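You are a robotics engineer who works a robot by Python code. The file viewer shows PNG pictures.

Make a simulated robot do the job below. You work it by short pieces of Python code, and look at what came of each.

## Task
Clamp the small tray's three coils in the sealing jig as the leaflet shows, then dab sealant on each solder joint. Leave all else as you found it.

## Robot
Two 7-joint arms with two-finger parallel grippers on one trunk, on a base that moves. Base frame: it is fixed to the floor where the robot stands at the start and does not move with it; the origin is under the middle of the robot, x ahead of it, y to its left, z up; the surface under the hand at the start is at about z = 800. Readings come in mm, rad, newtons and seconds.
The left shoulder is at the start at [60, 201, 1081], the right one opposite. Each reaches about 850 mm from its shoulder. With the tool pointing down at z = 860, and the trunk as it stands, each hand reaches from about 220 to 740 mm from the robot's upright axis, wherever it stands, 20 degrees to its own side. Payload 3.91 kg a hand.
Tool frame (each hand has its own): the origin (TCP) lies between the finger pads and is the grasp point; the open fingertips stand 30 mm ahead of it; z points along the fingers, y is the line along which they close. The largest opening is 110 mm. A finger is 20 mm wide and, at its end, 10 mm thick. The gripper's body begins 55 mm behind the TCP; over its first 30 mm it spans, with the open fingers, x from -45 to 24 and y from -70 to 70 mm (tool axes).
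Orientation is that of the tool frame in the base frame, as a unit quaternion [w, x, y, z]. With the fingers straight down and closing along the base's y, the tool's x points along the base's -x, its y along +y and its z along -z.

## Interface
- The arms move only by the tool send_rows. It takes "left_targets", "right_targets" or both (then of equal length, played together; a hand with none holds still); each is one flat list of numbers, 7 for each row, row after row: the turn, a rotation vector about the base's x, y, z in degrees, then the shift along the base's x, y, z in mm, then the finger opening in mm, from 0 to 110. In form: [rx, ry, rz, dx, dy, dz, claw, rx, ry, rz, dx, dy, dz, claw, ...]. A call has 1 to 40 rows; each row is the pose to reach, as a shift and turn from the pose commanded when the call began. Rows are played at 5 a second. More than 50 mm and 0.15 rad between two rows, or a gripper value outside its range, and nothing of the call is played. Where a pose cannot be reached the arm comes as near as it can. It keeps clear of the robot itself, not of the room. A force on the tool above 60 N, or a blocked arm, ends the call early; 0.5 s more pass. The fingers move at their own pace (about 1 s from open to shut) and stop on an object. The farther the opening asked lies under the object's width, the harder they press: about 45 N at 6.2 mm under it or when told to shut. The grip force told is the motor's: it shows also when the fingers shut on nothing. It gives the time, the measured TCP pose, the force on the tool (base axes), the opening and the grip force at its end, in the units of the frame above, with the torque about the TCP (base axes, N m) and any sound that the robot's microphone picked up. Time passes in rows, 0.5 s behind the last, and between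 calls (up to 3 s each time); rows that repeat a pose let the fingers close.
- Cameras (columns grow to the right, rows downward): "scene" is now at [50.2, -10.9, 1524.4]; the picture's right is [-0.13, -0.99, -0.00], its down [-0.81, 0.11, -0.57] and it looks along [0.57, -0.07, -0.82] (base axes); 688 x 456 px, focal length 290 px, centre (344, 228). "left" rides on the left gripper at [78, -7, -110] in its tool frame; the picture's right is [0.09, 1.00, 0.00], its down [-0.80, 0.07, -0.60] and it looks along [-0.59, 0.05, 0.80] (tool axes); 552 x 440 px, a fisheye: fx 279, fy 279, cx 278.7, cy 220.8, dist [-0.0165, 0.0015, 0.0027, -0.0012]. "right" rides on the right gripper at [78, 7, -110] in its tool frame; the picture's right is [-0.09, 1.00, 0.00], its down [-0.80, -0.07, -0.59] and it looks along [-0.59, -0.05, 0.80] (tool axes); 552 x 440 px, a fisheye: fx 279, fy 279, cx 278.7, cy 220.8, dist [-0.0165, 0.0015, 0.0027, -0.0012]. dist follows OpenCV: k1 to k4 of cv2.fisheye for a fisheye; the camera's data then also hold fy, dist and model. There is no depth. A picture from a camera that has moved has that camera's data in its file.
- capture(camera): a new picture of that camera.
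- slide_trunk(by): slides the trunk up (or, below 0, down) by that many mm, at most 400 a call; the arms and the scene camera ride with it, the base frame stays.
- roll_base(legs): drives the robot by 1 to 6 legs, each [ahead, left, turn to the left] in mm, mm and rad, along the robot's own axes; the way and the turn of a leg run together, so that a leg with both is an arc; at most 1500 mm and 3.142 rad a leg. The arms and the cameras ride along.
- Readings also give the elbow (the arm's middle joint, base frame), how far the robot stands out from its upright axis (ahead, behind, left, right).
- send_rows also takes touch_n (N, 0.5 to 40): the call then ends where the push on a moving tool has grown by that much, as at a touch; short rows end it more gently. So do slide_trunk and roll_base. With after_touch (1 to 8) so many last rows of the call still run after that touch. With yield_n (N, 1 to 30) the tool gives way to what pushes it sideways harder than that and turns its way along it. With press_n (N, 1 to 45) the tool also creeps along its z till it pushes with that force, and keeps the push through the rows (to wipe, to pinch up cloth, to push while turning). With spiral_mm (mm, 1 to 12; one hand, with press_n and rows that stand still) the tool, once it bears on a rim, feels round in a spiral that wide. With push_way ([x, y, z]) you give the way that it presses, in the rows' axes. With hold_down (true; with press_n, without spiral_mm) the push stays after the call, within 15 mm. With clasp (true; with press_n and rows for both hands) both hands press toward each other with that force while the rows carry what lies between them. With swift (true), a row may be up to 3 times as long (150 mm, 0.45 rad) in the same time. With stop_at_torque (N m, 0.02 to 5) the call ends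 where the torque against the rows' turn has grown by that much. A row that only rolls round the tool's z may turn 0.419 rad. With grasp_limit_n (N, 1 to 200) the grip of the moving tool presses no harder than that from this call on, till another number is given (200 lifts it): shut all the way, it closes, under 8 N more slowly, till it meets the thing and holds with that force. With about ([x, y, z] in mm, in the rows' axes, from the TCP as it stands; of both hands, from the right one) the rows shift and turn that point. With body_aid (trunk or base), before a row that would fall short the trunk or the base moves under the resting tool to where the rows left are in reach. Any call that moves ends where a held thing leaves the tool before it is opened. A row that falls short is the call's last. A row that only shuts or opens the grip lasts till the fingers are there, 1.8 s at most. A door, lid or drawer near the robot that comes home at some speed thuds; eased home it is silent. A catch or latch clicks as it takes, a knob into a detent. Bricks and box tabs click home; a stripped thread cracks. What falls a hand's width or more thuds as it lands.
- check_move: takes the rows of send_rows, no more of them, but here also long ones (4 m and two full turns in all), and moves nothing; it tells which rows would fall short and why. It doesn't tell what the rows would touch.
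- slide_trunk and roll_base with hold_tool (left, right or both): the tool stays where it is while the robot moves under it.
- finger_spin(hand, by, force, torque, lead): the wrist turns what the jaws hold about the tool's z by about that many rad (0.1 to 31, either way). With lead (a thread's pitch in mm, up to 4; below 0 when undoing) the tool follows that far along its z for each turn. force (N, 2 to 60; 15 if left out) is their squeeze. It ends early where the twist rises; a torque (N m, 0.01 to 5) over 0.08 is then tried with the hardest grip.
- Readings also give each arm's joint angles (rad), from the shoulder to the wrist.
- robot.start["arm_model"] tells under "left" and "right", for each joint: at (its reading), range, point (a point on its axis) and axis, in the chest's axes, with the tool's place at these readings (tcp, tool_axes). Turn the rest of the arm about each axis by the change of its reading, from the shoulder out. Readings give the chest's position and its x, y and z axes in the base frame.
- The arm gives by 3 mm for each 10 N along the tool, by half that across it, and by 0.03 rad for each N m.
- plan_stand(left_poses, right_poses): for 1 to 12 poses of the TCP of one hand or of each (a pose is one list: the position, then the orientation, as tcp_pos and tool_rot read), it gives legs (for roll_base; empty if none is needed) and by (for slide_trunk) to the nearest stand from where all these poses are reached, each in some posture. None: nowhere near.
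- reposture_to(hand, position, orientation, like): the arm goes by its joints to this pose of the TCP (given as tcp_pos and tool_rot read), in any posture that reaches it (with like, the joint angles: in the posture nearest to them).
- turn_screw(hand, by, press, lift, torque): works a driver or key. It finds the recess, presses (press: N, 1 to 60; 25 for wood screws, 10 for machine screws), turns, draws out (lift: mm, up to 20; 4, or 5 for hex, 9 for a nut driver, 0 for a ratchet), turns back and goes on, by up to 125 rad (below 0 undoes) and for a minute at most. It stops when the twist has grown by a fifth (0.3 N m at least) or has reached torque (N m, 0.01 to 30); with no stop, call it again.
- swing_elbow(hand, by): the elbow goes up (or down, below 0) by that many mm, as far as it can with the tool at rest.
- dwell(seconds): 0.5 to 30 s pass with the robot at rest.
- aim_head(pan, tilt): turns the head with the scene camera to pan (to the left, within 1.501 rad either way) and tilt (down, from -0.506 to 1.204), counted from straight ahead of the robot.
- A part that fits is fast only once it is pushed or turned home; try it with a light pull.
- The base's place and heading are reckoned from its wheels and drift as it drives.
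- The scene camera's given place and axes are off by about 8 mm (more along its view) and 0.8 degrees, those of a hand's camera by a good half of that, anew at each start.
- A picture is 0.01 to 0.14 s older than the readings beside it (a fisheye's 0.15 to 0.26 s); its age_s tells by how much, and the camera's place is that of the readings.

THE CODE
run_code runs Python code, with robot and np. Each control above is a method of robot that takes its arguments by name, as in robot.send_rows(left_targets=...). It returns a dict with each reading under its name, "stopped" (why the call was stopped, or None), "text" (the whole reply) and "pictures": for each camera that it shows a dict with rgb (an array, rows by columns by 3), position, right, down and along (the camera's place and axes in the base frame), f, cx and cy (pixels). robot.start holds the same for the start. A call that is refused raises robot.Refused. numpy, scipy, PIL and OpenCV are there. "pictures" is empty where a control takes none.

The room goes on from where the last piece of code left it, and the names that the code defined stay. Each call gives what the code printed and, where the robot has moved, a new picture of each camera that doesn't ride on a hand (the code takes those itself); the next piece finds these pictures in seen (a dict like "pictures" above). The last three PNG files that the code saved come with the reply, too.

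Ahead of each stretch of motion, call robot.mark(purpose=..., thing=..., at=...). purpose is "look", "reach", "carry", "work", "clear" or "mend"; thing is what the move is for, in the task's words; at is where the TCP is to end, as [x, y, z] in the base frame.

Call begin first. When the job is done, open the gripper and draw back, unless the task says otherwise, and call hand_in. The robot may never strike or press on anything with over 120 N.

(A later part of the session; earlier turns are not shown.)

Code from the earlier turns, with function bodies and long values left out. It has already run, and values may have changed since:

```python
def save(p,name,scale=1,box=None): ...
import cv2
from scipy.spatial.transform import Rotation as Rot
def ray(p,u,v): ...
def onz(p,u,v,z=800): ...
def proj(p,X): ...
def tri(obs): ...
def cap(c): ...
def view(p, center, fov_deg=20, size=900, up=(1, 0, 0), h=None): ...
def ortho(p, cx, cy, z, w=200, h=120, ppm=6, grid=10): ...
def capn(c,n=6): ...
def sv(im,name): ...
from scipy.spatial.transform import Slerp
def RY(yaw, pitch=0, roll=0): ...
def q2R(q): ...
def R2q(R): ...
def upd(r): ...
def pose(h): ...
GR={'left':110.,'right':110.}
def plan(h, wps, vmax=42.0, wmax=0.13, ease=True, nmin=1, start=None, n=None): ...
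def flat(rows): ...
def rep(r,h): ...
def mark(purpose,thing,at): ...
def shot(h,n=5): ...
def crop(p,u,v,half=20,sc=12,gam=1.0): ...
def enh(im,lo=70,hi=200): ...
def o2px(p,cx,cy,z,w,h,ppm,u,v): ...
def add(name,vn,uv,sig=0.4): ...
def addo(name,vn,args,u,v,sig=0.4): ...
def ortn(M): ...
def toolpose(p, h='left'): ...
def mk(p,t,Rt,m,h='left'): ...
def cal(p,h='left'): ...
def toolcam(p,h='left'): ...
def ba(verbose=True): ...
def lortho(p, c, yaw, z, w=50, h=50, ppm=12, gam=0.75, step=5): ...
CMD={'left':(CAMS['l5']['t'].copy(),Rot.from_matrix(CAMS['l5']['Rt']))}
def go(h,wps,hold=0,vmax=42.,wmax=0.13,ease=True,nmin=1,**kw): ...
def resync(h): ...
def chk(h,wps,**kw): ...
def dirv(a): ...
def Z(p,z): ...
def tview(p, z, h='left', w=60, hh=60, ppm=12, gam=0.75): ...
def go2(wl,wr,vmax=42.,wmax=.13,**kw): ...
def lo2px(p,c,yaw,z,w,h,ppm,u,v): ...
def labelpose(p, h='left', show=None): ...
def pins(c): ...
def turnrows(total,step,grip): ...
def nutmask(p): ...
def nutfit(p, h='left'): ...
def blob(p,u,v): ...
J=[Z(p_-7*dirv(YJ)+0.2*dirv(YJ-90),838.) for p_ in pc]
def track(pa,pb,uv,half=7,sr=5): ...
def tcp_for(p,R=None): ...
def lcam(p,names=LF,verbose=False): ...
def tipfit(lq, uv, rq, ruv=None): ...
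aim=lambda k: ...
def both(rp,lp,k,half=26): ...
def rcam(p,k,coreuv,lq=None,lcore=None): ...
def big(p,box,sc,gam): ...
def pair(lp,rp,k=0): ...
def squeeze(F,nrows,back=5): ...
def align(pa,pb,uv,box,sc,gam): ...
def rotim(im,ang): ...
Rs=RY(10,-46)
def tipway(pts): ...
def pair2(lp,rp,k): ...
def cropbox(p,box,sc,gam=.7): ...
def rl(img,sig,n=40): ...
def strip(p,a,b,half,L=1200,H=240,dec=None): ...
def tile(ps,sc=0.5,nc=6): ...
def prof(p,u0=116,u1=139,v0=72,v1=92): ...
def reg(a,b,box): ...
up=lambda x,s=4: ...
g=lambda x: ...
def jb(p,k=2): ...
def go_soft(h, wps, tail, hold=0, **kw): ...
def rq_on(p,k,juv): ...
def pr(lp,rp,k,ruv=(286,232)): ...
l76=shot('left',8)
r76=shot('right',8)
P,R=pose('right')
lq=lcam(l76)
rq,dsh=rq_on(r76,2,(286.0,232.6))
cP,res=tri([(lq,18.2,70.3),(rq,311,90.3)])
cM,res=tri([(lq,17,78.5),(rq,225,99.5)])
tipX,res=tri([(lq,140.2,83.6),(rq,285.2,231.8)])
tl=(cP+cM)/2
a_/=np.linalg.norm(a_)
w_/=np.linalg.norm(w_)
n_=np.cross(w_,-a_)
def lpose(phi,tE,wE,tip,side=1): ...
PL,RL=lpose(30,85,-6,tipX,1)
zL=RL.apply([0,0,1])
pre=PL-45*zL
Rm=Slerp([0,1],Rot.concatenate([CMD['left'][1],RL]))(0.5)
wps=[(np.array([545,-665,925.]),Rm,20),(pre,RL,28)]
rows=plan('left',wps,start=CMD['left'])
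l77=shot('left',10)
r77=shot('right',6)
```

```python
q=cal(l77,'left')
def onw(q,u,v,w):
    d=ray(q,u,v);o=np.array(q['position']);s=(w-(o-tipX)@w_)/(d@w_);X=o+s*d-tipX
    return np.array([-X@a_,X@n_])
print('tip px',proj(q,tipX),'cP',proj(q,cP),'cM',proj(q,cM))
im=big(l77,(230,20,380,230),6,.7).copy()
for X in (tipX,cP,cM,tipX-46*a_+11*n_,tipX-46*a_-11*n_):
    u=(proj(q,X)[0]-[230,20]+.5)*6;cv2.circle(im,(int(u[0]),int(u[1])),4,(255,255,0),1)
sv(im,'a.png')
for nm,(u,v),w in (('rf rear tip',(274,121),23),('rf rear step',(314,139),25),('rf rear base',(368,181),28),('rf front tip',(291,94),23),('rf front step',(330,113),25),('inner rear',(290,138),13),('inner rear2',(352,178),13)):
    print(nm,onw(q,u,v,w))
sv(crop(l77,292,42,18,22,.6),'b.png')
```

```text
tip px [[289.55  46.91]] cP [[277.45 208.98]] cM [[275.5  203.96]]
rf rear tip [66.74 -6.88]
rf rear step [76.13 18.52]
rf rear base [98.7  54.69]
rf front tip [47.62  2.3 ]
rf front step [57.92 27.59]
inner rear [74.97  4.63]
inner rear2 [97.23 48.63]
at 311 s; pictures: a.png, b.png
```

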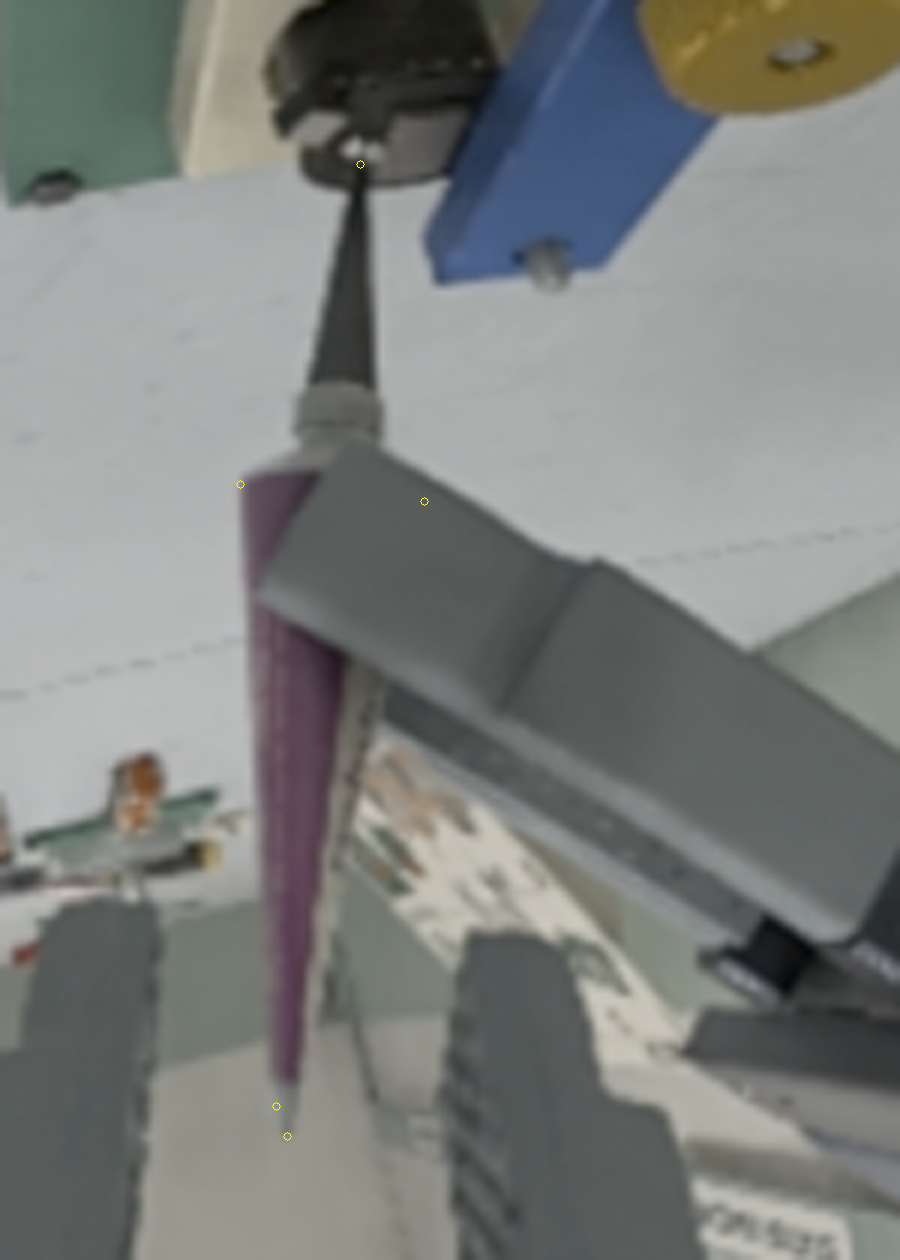

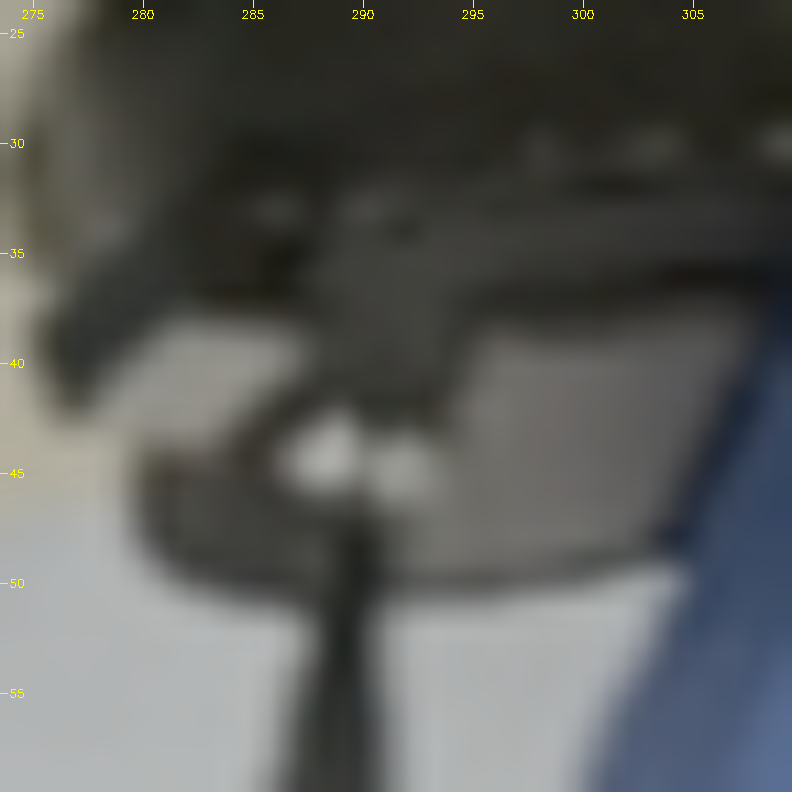

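```python
mark('reach','sealant tube: its flat faces, to squeeze it',PL)
go('left',[(PL+[0,1,0],RL,22)],hold=1,vmax=12,touch_n=3)
l78=shot('left',8); r78=shot('right',6)
q=cal(l78,'left');P,R=pose('left')
print('left off along n',(P-tipX)@n_,'tool y vs n',R.apply([0,1,0])@a_,R.apply([0,1,0])@w_)
im=big(l78,(230,20,380,270),5,.7).copy()
for X in (tipX,cP,cM,tipX-46*a_+11*n_,tipX-46*a_-11*n_):
    u=(proj(q,X)[0]-[230,20]+.5)*5;cv2.circle(im,(int(u[0]),int(u[1])),4,(255,255,0),1)
sv(im,'a.png');sv(big(r78,(200,40,420,280),4,.7),'b.png')
```

```text
left t 313.7 pos [ 522.3 -780.8  934. ] yaw -79.9 zaxis [0.311, -0.826, -0.47] F [0.4, 0.2, -0.6] M [-0.01, -0.01, 0.0] w 22.6 gf 0.1 stopped None
   ["left joints allow a turn about the tool's z of: [3.665, -6.109]"]
   meas-cmd [ 0.16 -0.47  0.21] [-0.24 -0.19 -0.03]
left off along n 0.30866336865801375 tool y vs n -0.002538381814242278 0.0009643452198350365
at 314 s; pictures: scene, a.png, b.png
```

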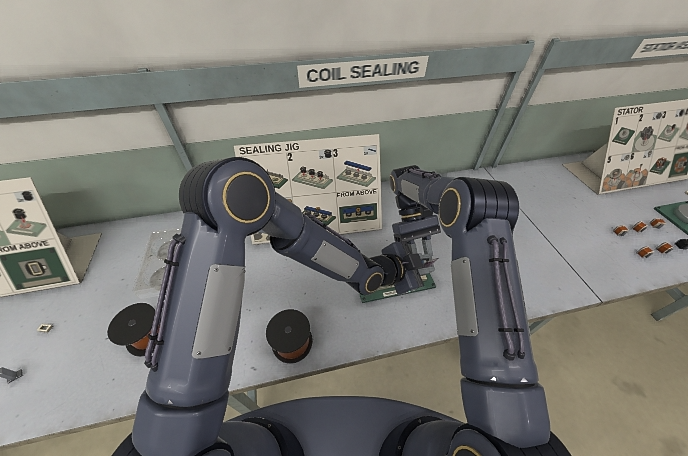

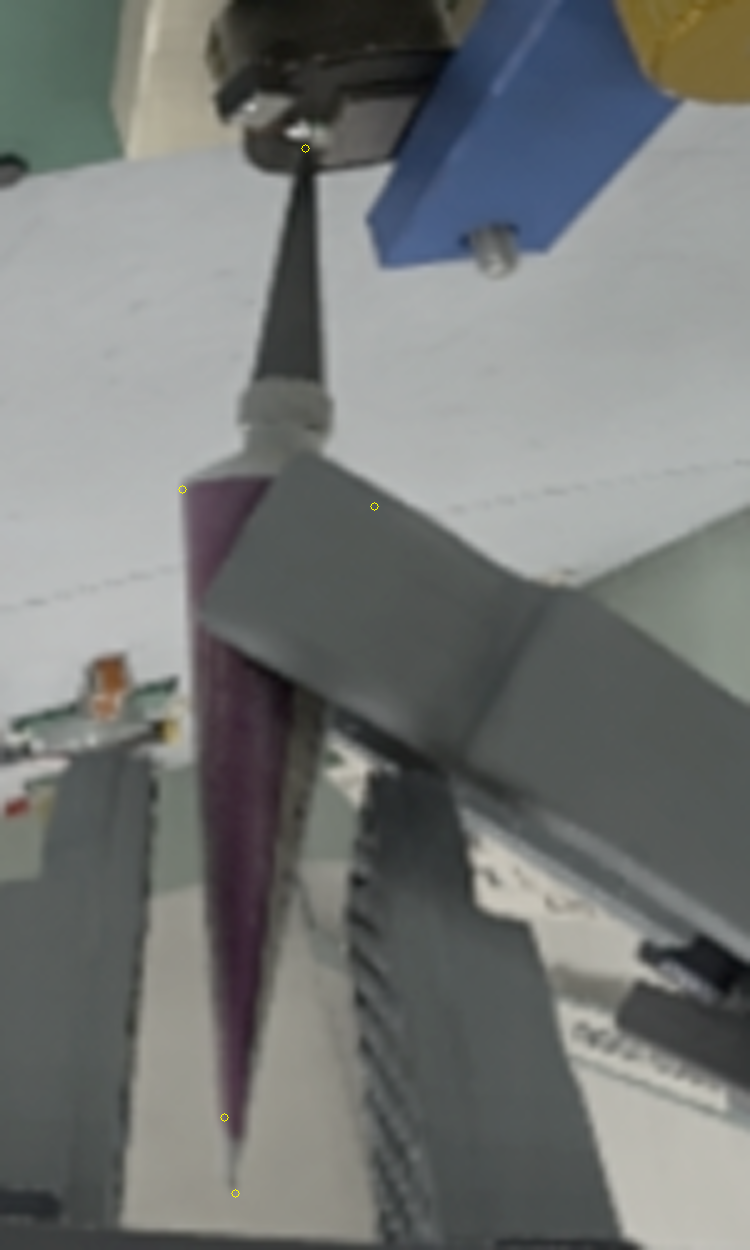

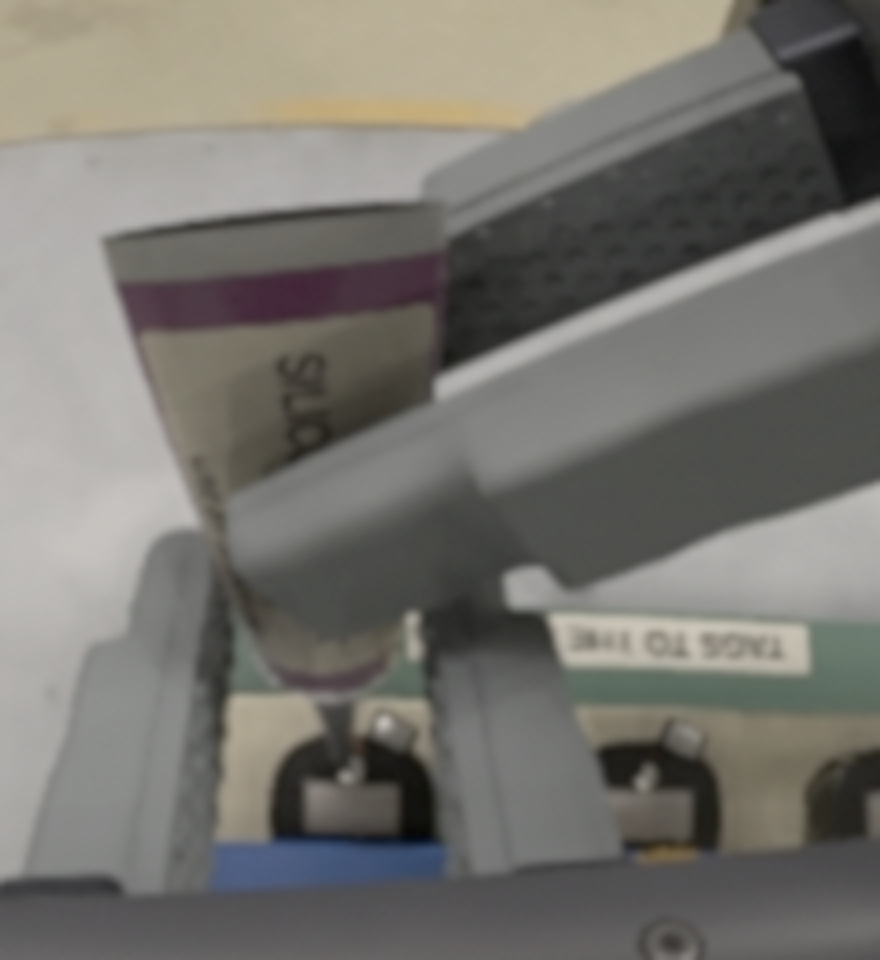

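```python
mark('work','sealant on the far solder joint: press the tube on its flat faces',CMD['left'][0])
r=upd(robot.send_rows(left_targets=flat([[0,0,0,0,0,0,2]]*4),grasp_limit_n=8));rep(r,'left');rep(r,'right');GR['left']=2
l79=shot('left',8); r79=shot('right',6)
def pr2(lp,rp): return np.hstack([crop(lp,290,47,18,18,.6),crop(rp,286,232,18,18,.6)])
sv(np.vstack([pr2(l78,r78),pr2(l79,r79)]),'a.png')
sv(big(l79,(230,20,380,270),4,.7),'b.png')
```

```text
left t 315.4 pos [ 522.  -780.8  933.5] yaw -80.0 zaxis [0.309, -0.824, -0.475] F [-1.2, 1.6, -0.8] M [0.06, 0.06, 0.05] w 13.6 gf 6.2 stopped None
   ["left joints allow a turn about the tool's z of: [3.665, -6.109]"]
right t 315.4 pos [ 558.2 -797.1  910.2] yaw 9.9 zaxis [-0.709, -0.12, -0.695] F [1.0, -2.0, 2.6] M [0.02, 0.04, 0.03] w 26.2 gf 9.6 stopped None
   ["left joints allow a turn about the tool's z of: [3.665, -6.109]"]
at 315 s; pictures: scene, a.png, b.png
```

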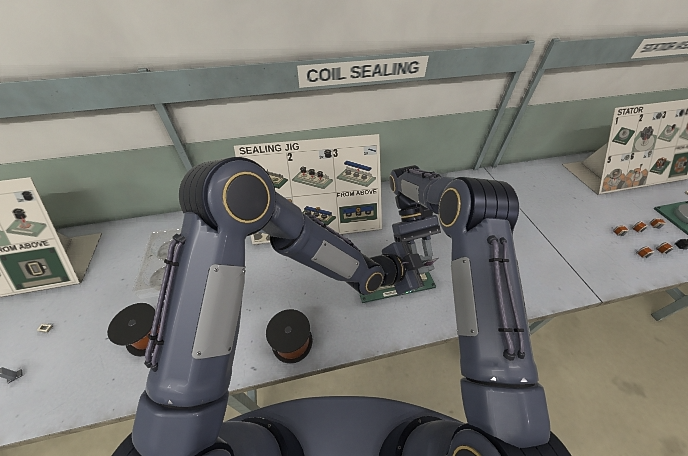

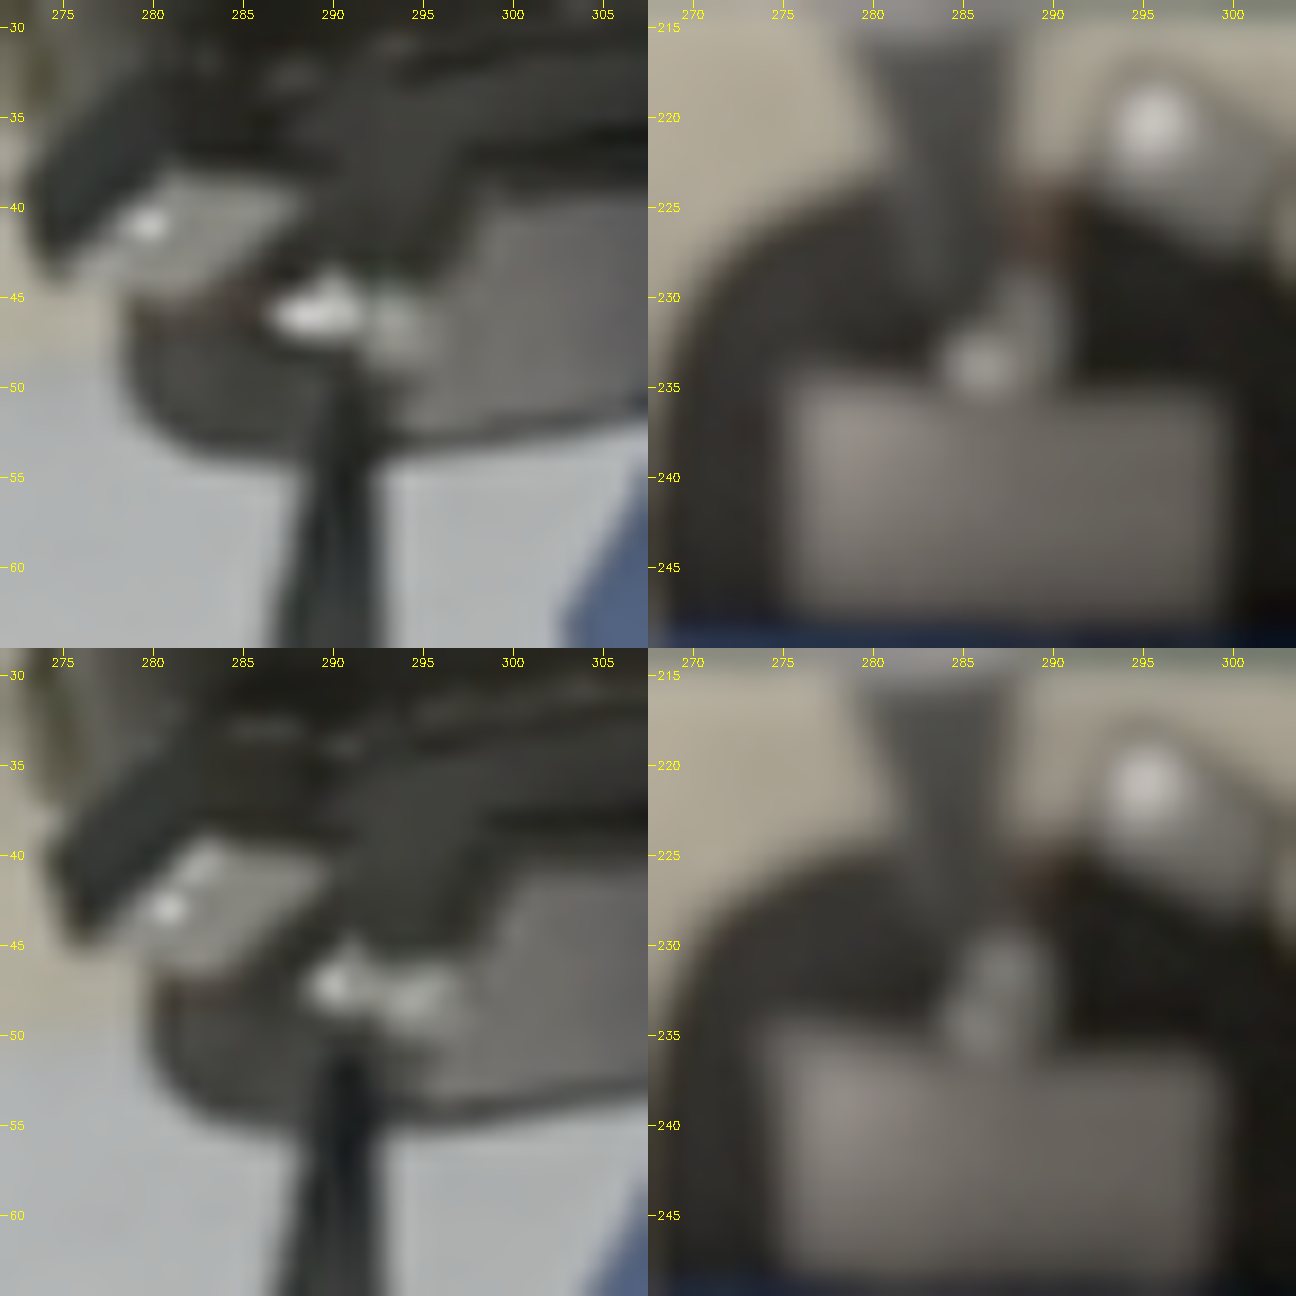

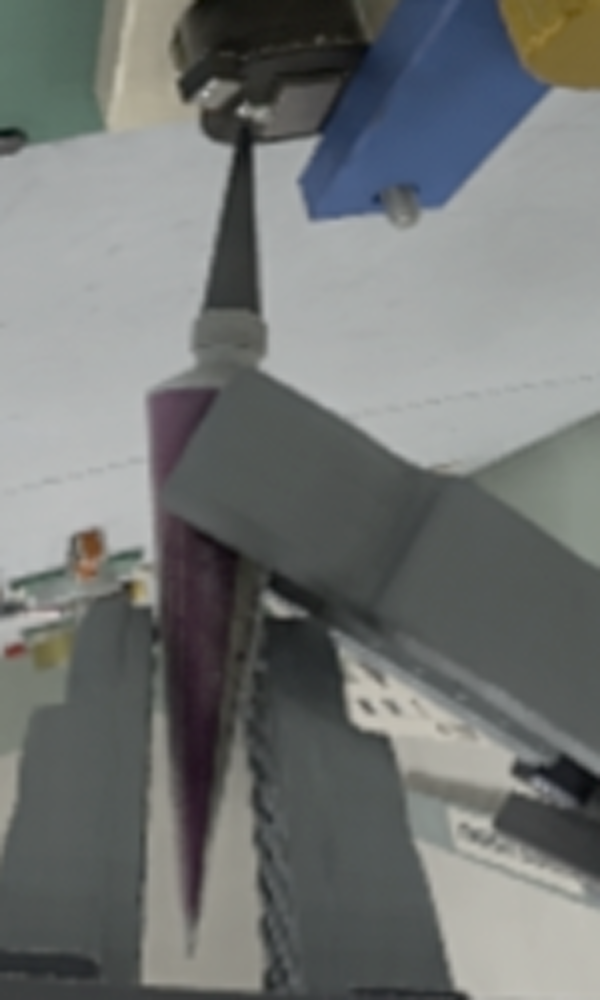

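```python
def lsq(F,n,back=6):
    r=upd(robot.send_rows(left_targets=flat([[0,0,0,0,0,0,0]]*n),grasp_limit_n=F));rep(r,'left');rep(r,'right')
    p=shot('left',2)
    r=upd(robot.send_rows(left_targets=flat([[0,0,0,0,0,0,2]]*1),grasp_limit_n=back));rep(r,'left')
    return p
mark('work','sealant on the far solder joint: press the tube on its flat faces',CMD['left'][0])
l80a=lsq(25,4)
l80=shot('left',8); r80=shot('right',6)
sv(np.vstack([pr2(l80a,r79),pr2(l80,r80)]),'a.png')
```

```text
left t 316.9 pos [ 521.5 -781.5  933.7] yaw -80.0 zaxis [0.31, -0.823, -0.476] F [-0.3, 1.8, 0.0] M [0.05, 0.02, 0.02] w 11.1 gf 22.0 stopped None
   ["left joints allow a turn about the tool's z of: [3.665, -6.109]"]
right t 316.9 pos [ 558.  -797.1  910. ] yaw 10.1 zaxis [-0.708, -0.121, -0.695] F [0.9, -1.5, 0.7] M [-0.02, 0.02, 0.04] w 26.3 gf 9.0 stopped None
   ["left joints allow a turn about the tool's z of: [3.665, -6.109]"]
left t 317.6 pos [ 521.9 -781.5  933.8] yaw -80.1 zaxis [0.307, -0.823, -0.478] F [-1.0, 0.9, -0.4] M [0.04, 0.06, -0.01] w 11.9 gf 8.7 stopped None
   ["left joints allow a turn about the tool's z of: [3.665, -6.109]"]
at 318 s; pictures: scene, a.png
```

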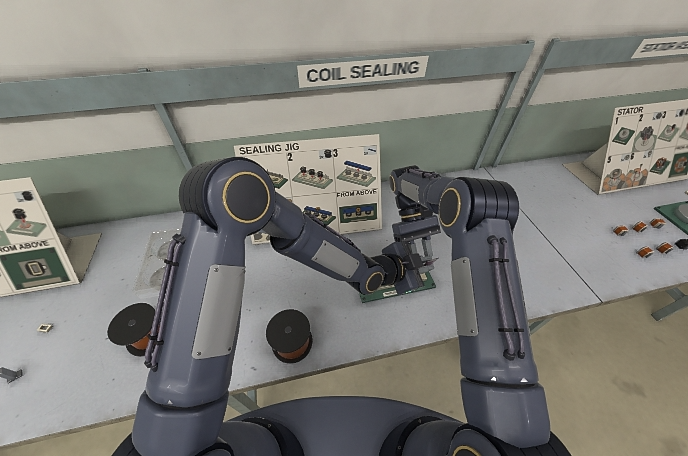

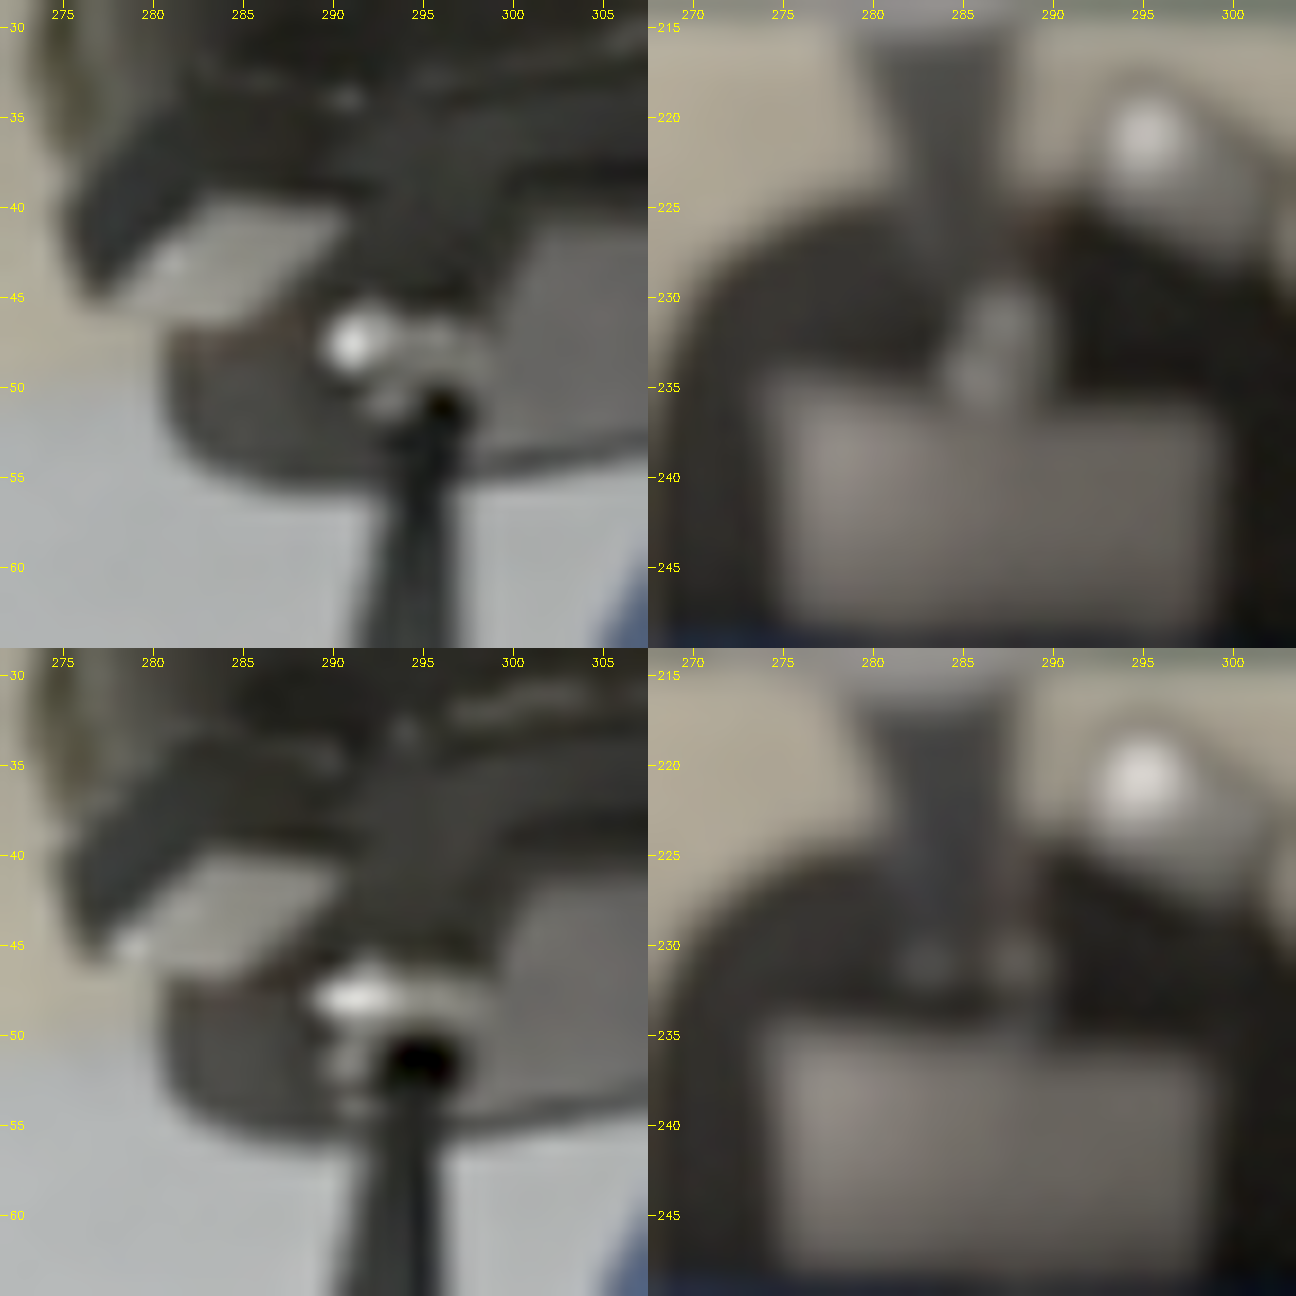

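```python
l81=shot('left',20); r81=shot('right',20)
sv(np.vstack([np.hstack([crop(l79,291,49,16,20,.5),crop(l81,291,49,16,20,.5)]),np.hstack([crop(r79,286,232,16,20,.5),crop(r81,286,232,16,20,.5)])]),'a.png')
q=cal(l81,'left')
for d in ([1,0,0],[0,1,0],[0,0,1]):
    print(d,proj(q,J[2]+d)-proj(q,J[2]), proj(cal(r81,'right'),J[2]+d)-proj(cal(r81,'right'),J[2]))
print(proj(q,J[2]))
```

```text
[1, 0, 0] [[ 1.54 -0.12]] [[-0.15  1.32]]
[0, 1, 0] [[ 0.44 -0.77]] [[1.33 0.14]]
[0, 0, 1] [[0.43 1.32]] [[-0.03 -0.17]]
[[292.95  48.13]]
at 318 s; pictures: a.png
```

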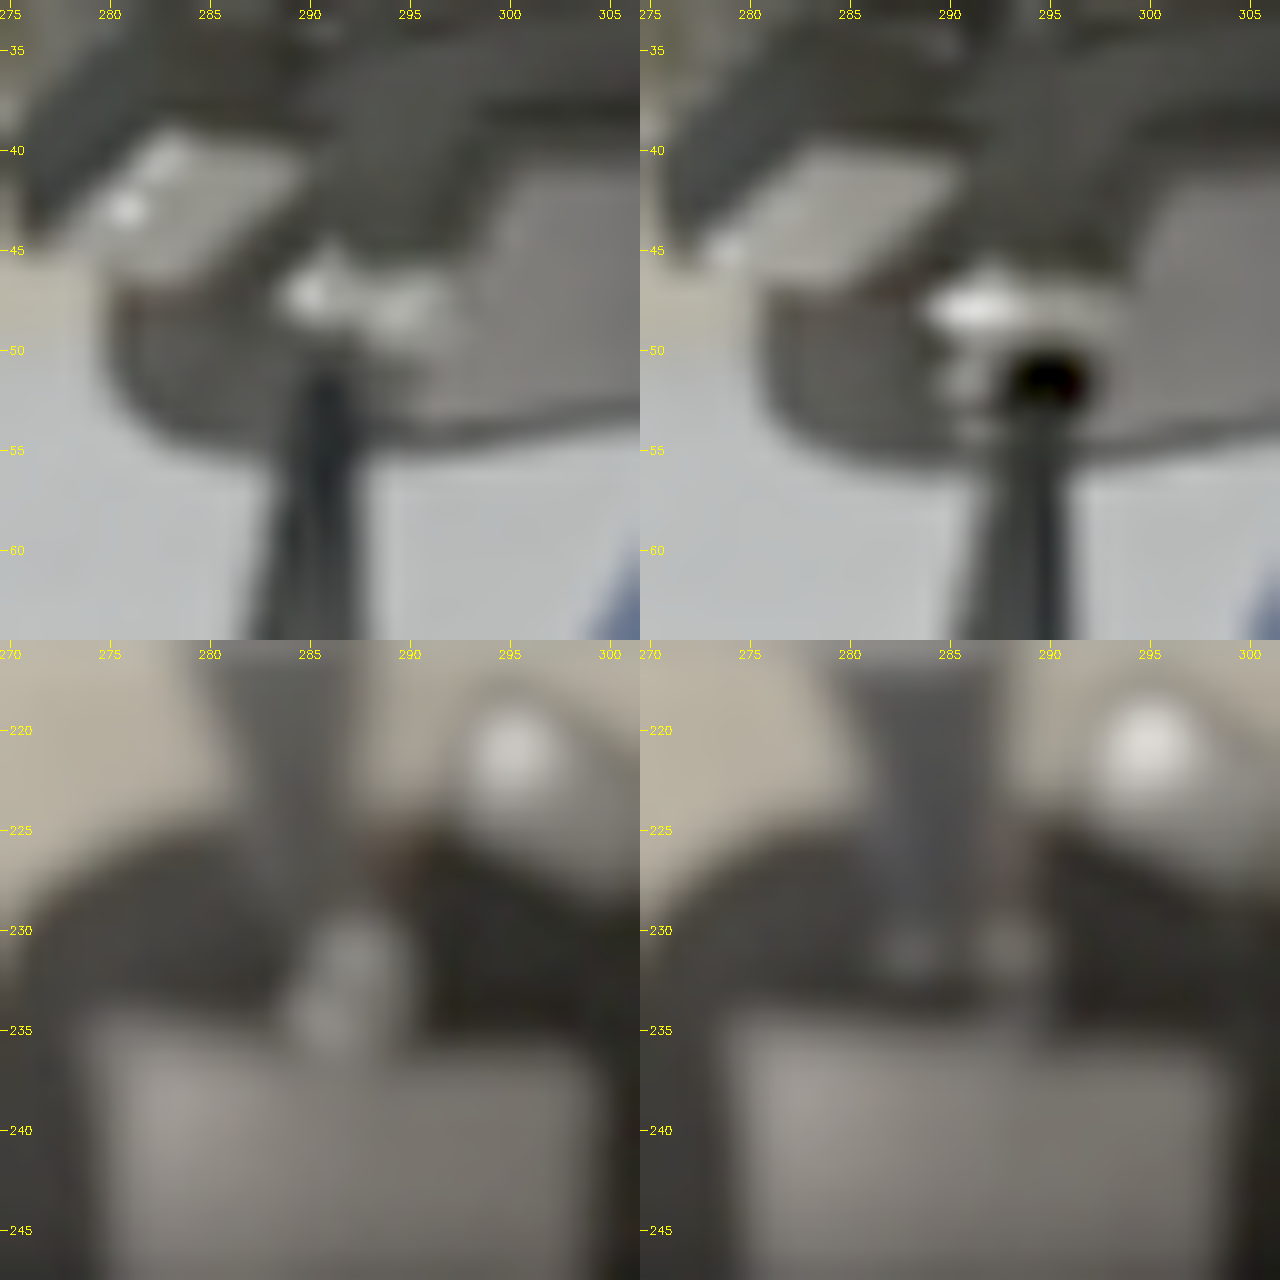

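```python
def both(ds,hold=0,gl=2,gr=5,**kw):
    # both hands shift together through the list of shifts ds (one row each)
    ds=[np.array(d,float) for d in ds];ds+= [ds[-1]]*hold
    r=upd(robot.send_rows(left_targets=flat([[0,0,0,*d,gl] for d in ds]),right_targets=flat([[0,0,0,*d,gr] for d in ds]),**kw))
    for h in('left','right'):
        rep(r,h)
        if r['stopped']: resync(h)
        else: CMD[h]=(CMD[h][0]+ds[-1],CMD[h][1]);print('   meas-cmd',pose(h)[0]-CMD[h][0])
    GR['left']=gl
    return r
mark('work','sealant on the far solder joint: dab the bead on',CMD['right'][0]+[0,1.5,-1.8])
both([[0,1.0,-.6],[0,1.5,-1.8]],hold=1)
l82=shot('left',10); r82=shot('right',10)
sv(np.vstack([np.hstack([crop(l81,291,49,16,20,.5),crop(l82,291,49,16,20,.5)]),np.hstack([crop(r81,286,232,16,20,.5),crop(r82,286,232,16,20,.5)])]),'a.png')
```

```text
left t 318.4 pos [ 522.7 -779.7  931.8] yaw -80.1 zaxis [0.306, -0.823, -0.478] F [0.7, -1.1, -0.7] M [0.03, 0.04, -0.02] w 11.9 gf 8.7 stopped None
   ["left joints allow a turn about the tool's z of: [3.665, -6.109]", "right joints allow a turn about the tool's z of: [3.491, -3.142]"]
   meas-cmd [ 0.56 -0.87 -0.19]
right t 318.4 pos [ 557.6 -795.4  908.2] yaw 9.9 zaxis [-0.709, -0.12, -0.695] F [1.1, 0.8, 2.4] M [-0.01, 0.04, -0.02] w 26.3 gf 9.4 stopped None
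   ["left joints allow a turn about the tool's z of: [3.665, -6.109]", "right joints allow a turn about the tool's z of: [3.491, -3.142]"]
   meas-cmd [-1.99 -0.83  0.94]
at 318 s; pictures: scene, a.png
```

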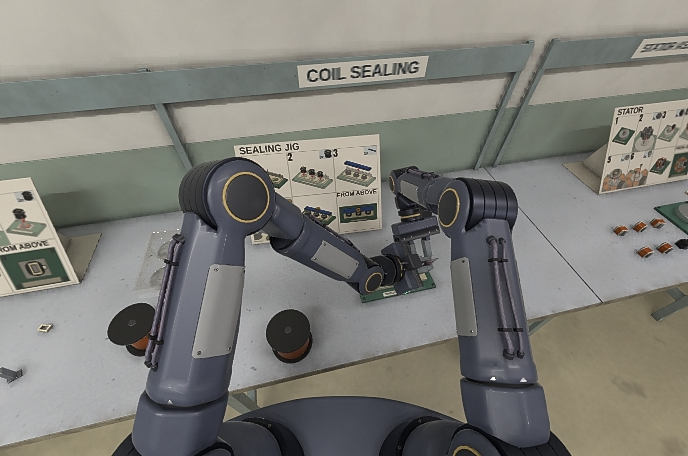

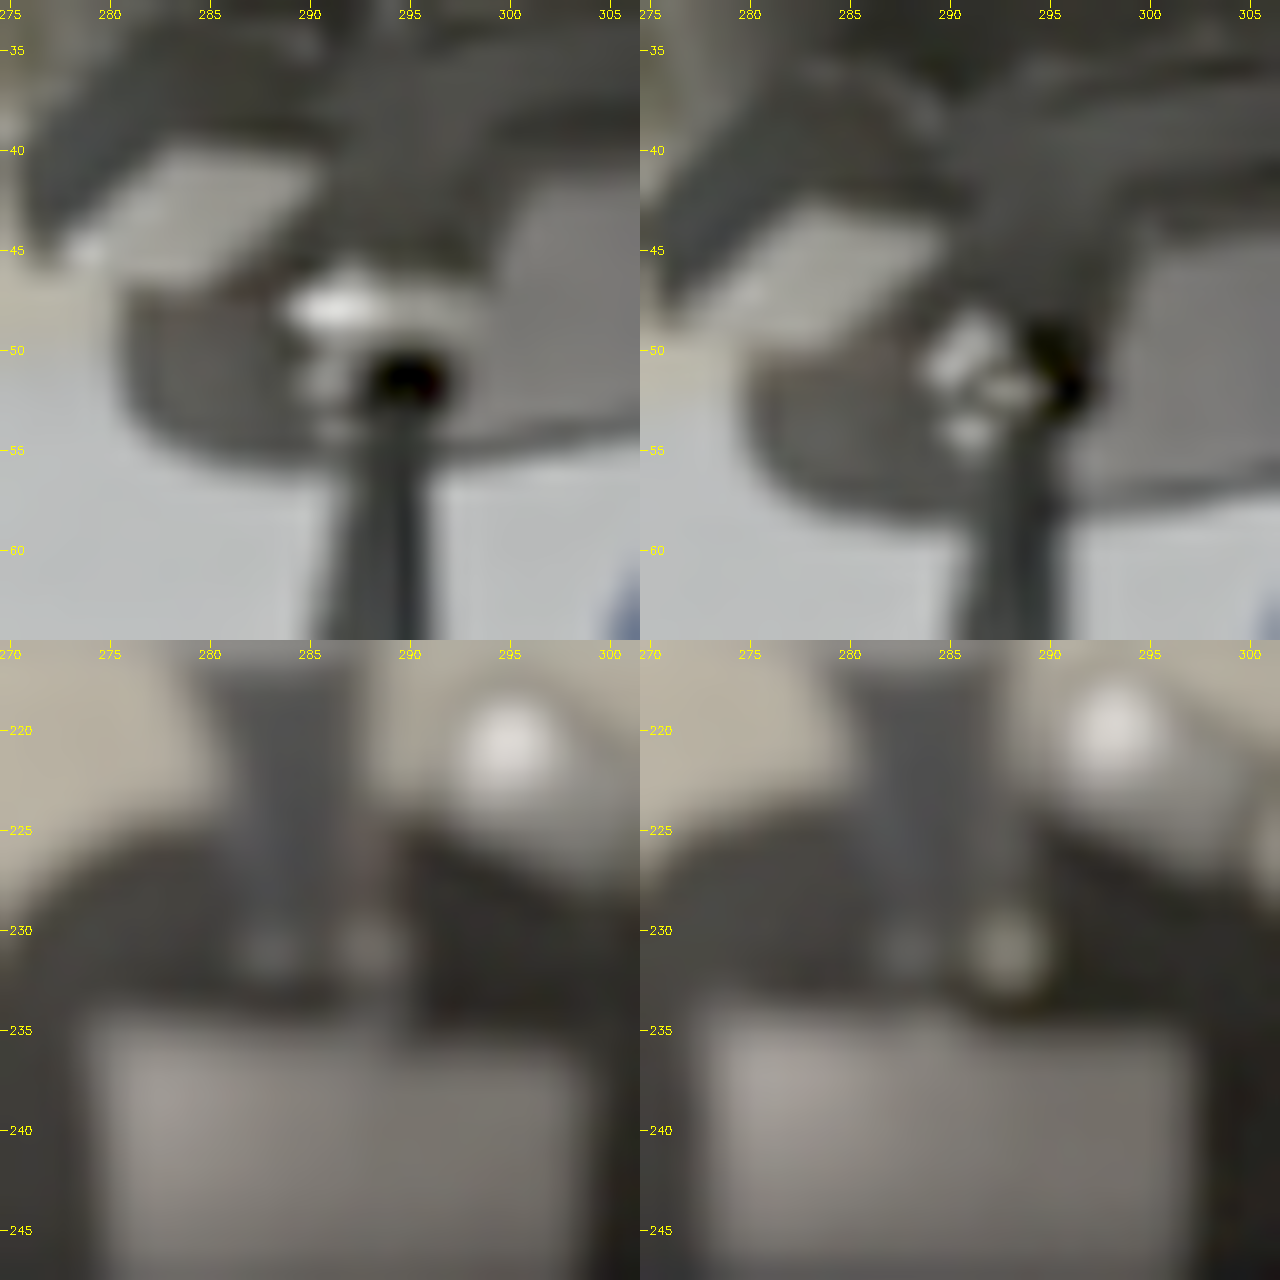

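```python
mark('work','sealant on the far solder joint: lift the nozzle off',CMD['right'][0]+[0,0,8])
both([[0,0,2.5],[0,0,6],[0,0,8]],hold=1)
l83=shot('left',12); r83=shot('right',12)
sv(np.vstack([np.hstack([crop(l79,291,49,16,20,.5),crop(l83,289,45,16,20,.5)]),np.hstack([crop(r79,286,232,16,20,.5),crop(r83,286,232,16,20,.5)])]),'a.png')
```

```text
left t 319.5 pos [ 523.4 -778.3  940.5] yaw -80.0 zaxis [0.308, -0.823, -0.477] F [0.6, 0.1, -2.2] M [0.07, 0.03, 0.04] w 11.9 gf 8.7 stopped None
   ["left joints allow a turn about the tool's z of: [3.665, -6.109]", "right joints allow a turn about the tool's z of: [3.491, -3.142]"]
   meas-cmd [1.26 0.53 0.51]
right t 319.5 pos [ 558.2 -794.5  915.9] yaw 10.1 zaxis [-0.708, -0.122, -0.695] F [0.0, 1.0, 2.4] M [-0.02, 0.03, -0.04] w 26.3 gf 9.4 stopped None
   ["left joints allow a turn about the tool's z of: [3.665, -6.109]", "right joints allow a turn about the tool's z of: [3.491, -3.142]"]
   meas-cmd [-1.39  0.07  0.64]
at 320 s; pictures: scene, a.png
```

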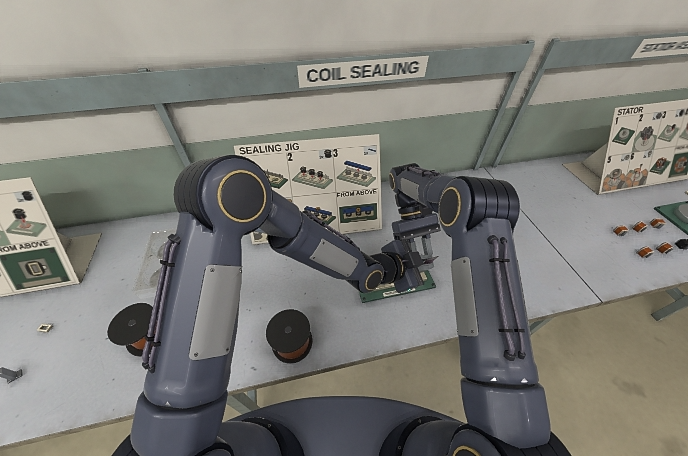

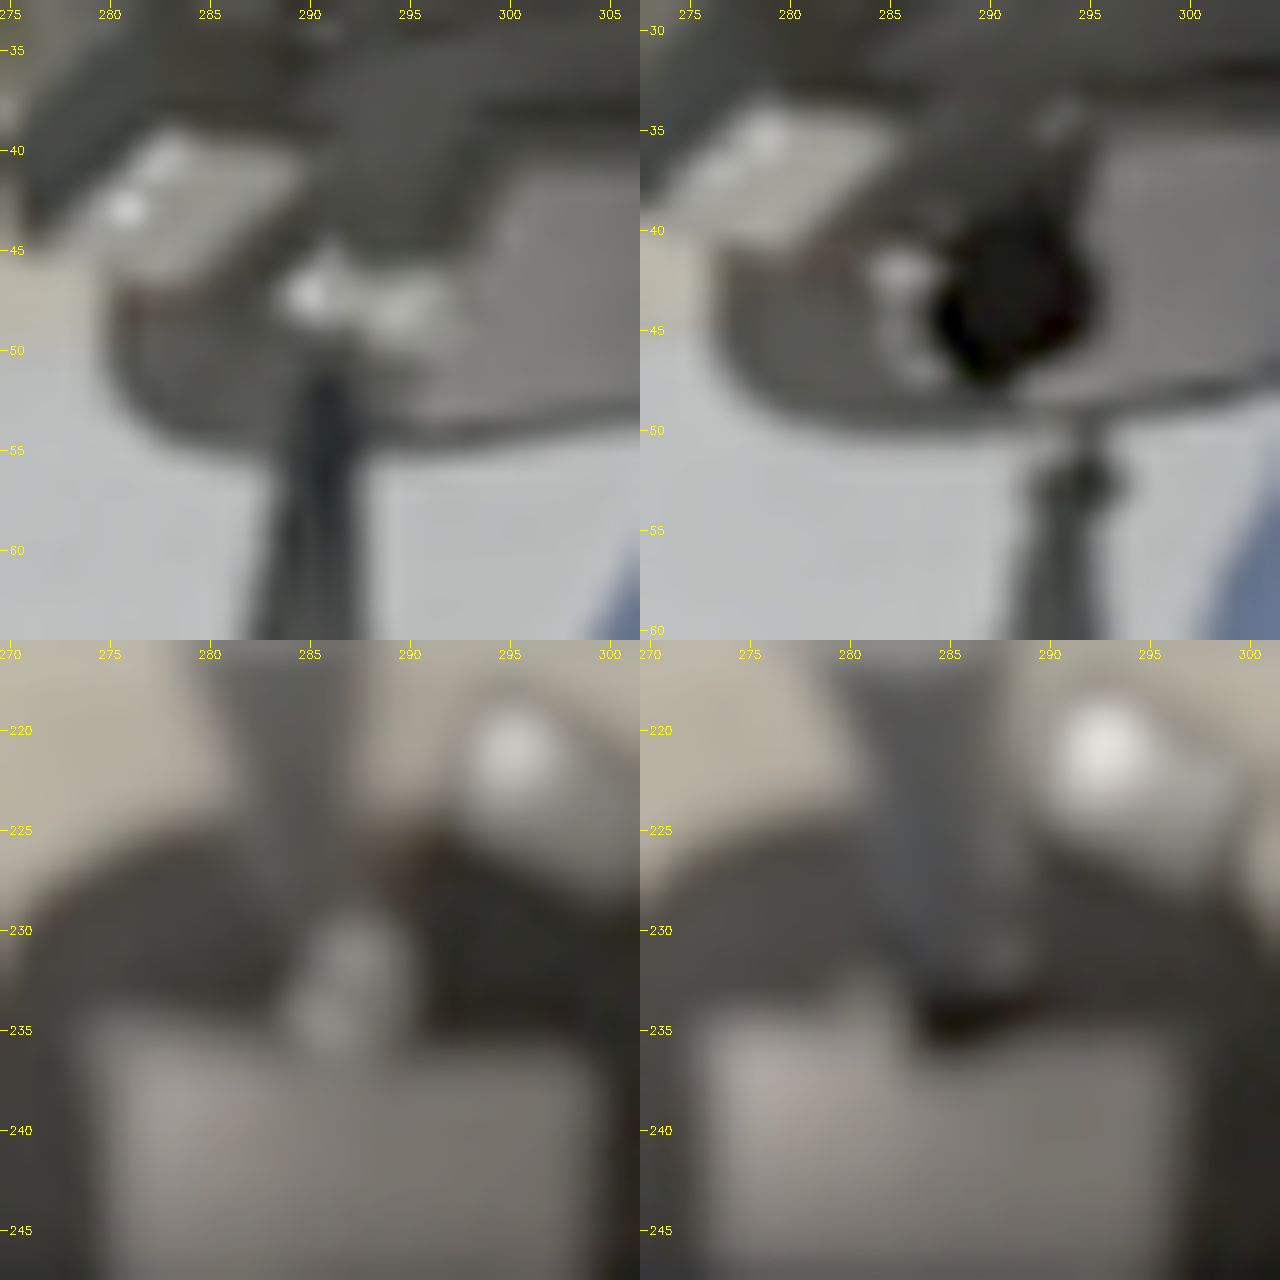

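```python
mark('work','sealant on the far solder joint: cover its front edge',CMD['right'][0]+[-2.2,0,-6.5])
both([[-1.8,0,-2.5],[-2.2,0,-5.2],[-2.2,0,-6.5]],hold=1)
l84=shot('left',8); r84=shot('right',8)
sv(np.vstack([np.hstack([crop(l83,289,45,16,20,.5),crop(l84,293,49,16,20,.5)]),np.hstack([crop(r83,286,232,16,20,.5),crop(r84,286,232,16,20,.5)])]),'a.png')
```

```text
left t 320.5 pos [ 521.8 -778.9  933.4] yaw -80.0 zaxis [0.308, -0.823, -0.477] F [1.3, -1.1, -3.4] M [0.05, 0.05, -0.02] w 12.0 gf 9.2 stopped None
   ["left joints allow a turn about the tool's z of: [3.665, -6.109]", "right joints allow a turn about the tool's z of: [3.491, -3.142]"]
   meas-cmd [ 1.86 -0.07 -0.09]
right t 320.5 pos [ 554.9 -794.4  909.5] yaw 9.9 zaxis [-0.71, -0.12, -0.694] F [-1.6, 1.3, 3.4] M [-0.03, 0.08, 0.0] w 26.3 gf 9.5 stopped None
   ["left joints allow a turn about the tool's z of: [3.665, -6.109]", "right joints allow a turn about the tool's z of: [3.491, -3.142]"]
   meas-cmd [-2.49  0.17  0.74]
at 321 s; pictures: scene, a.png
```

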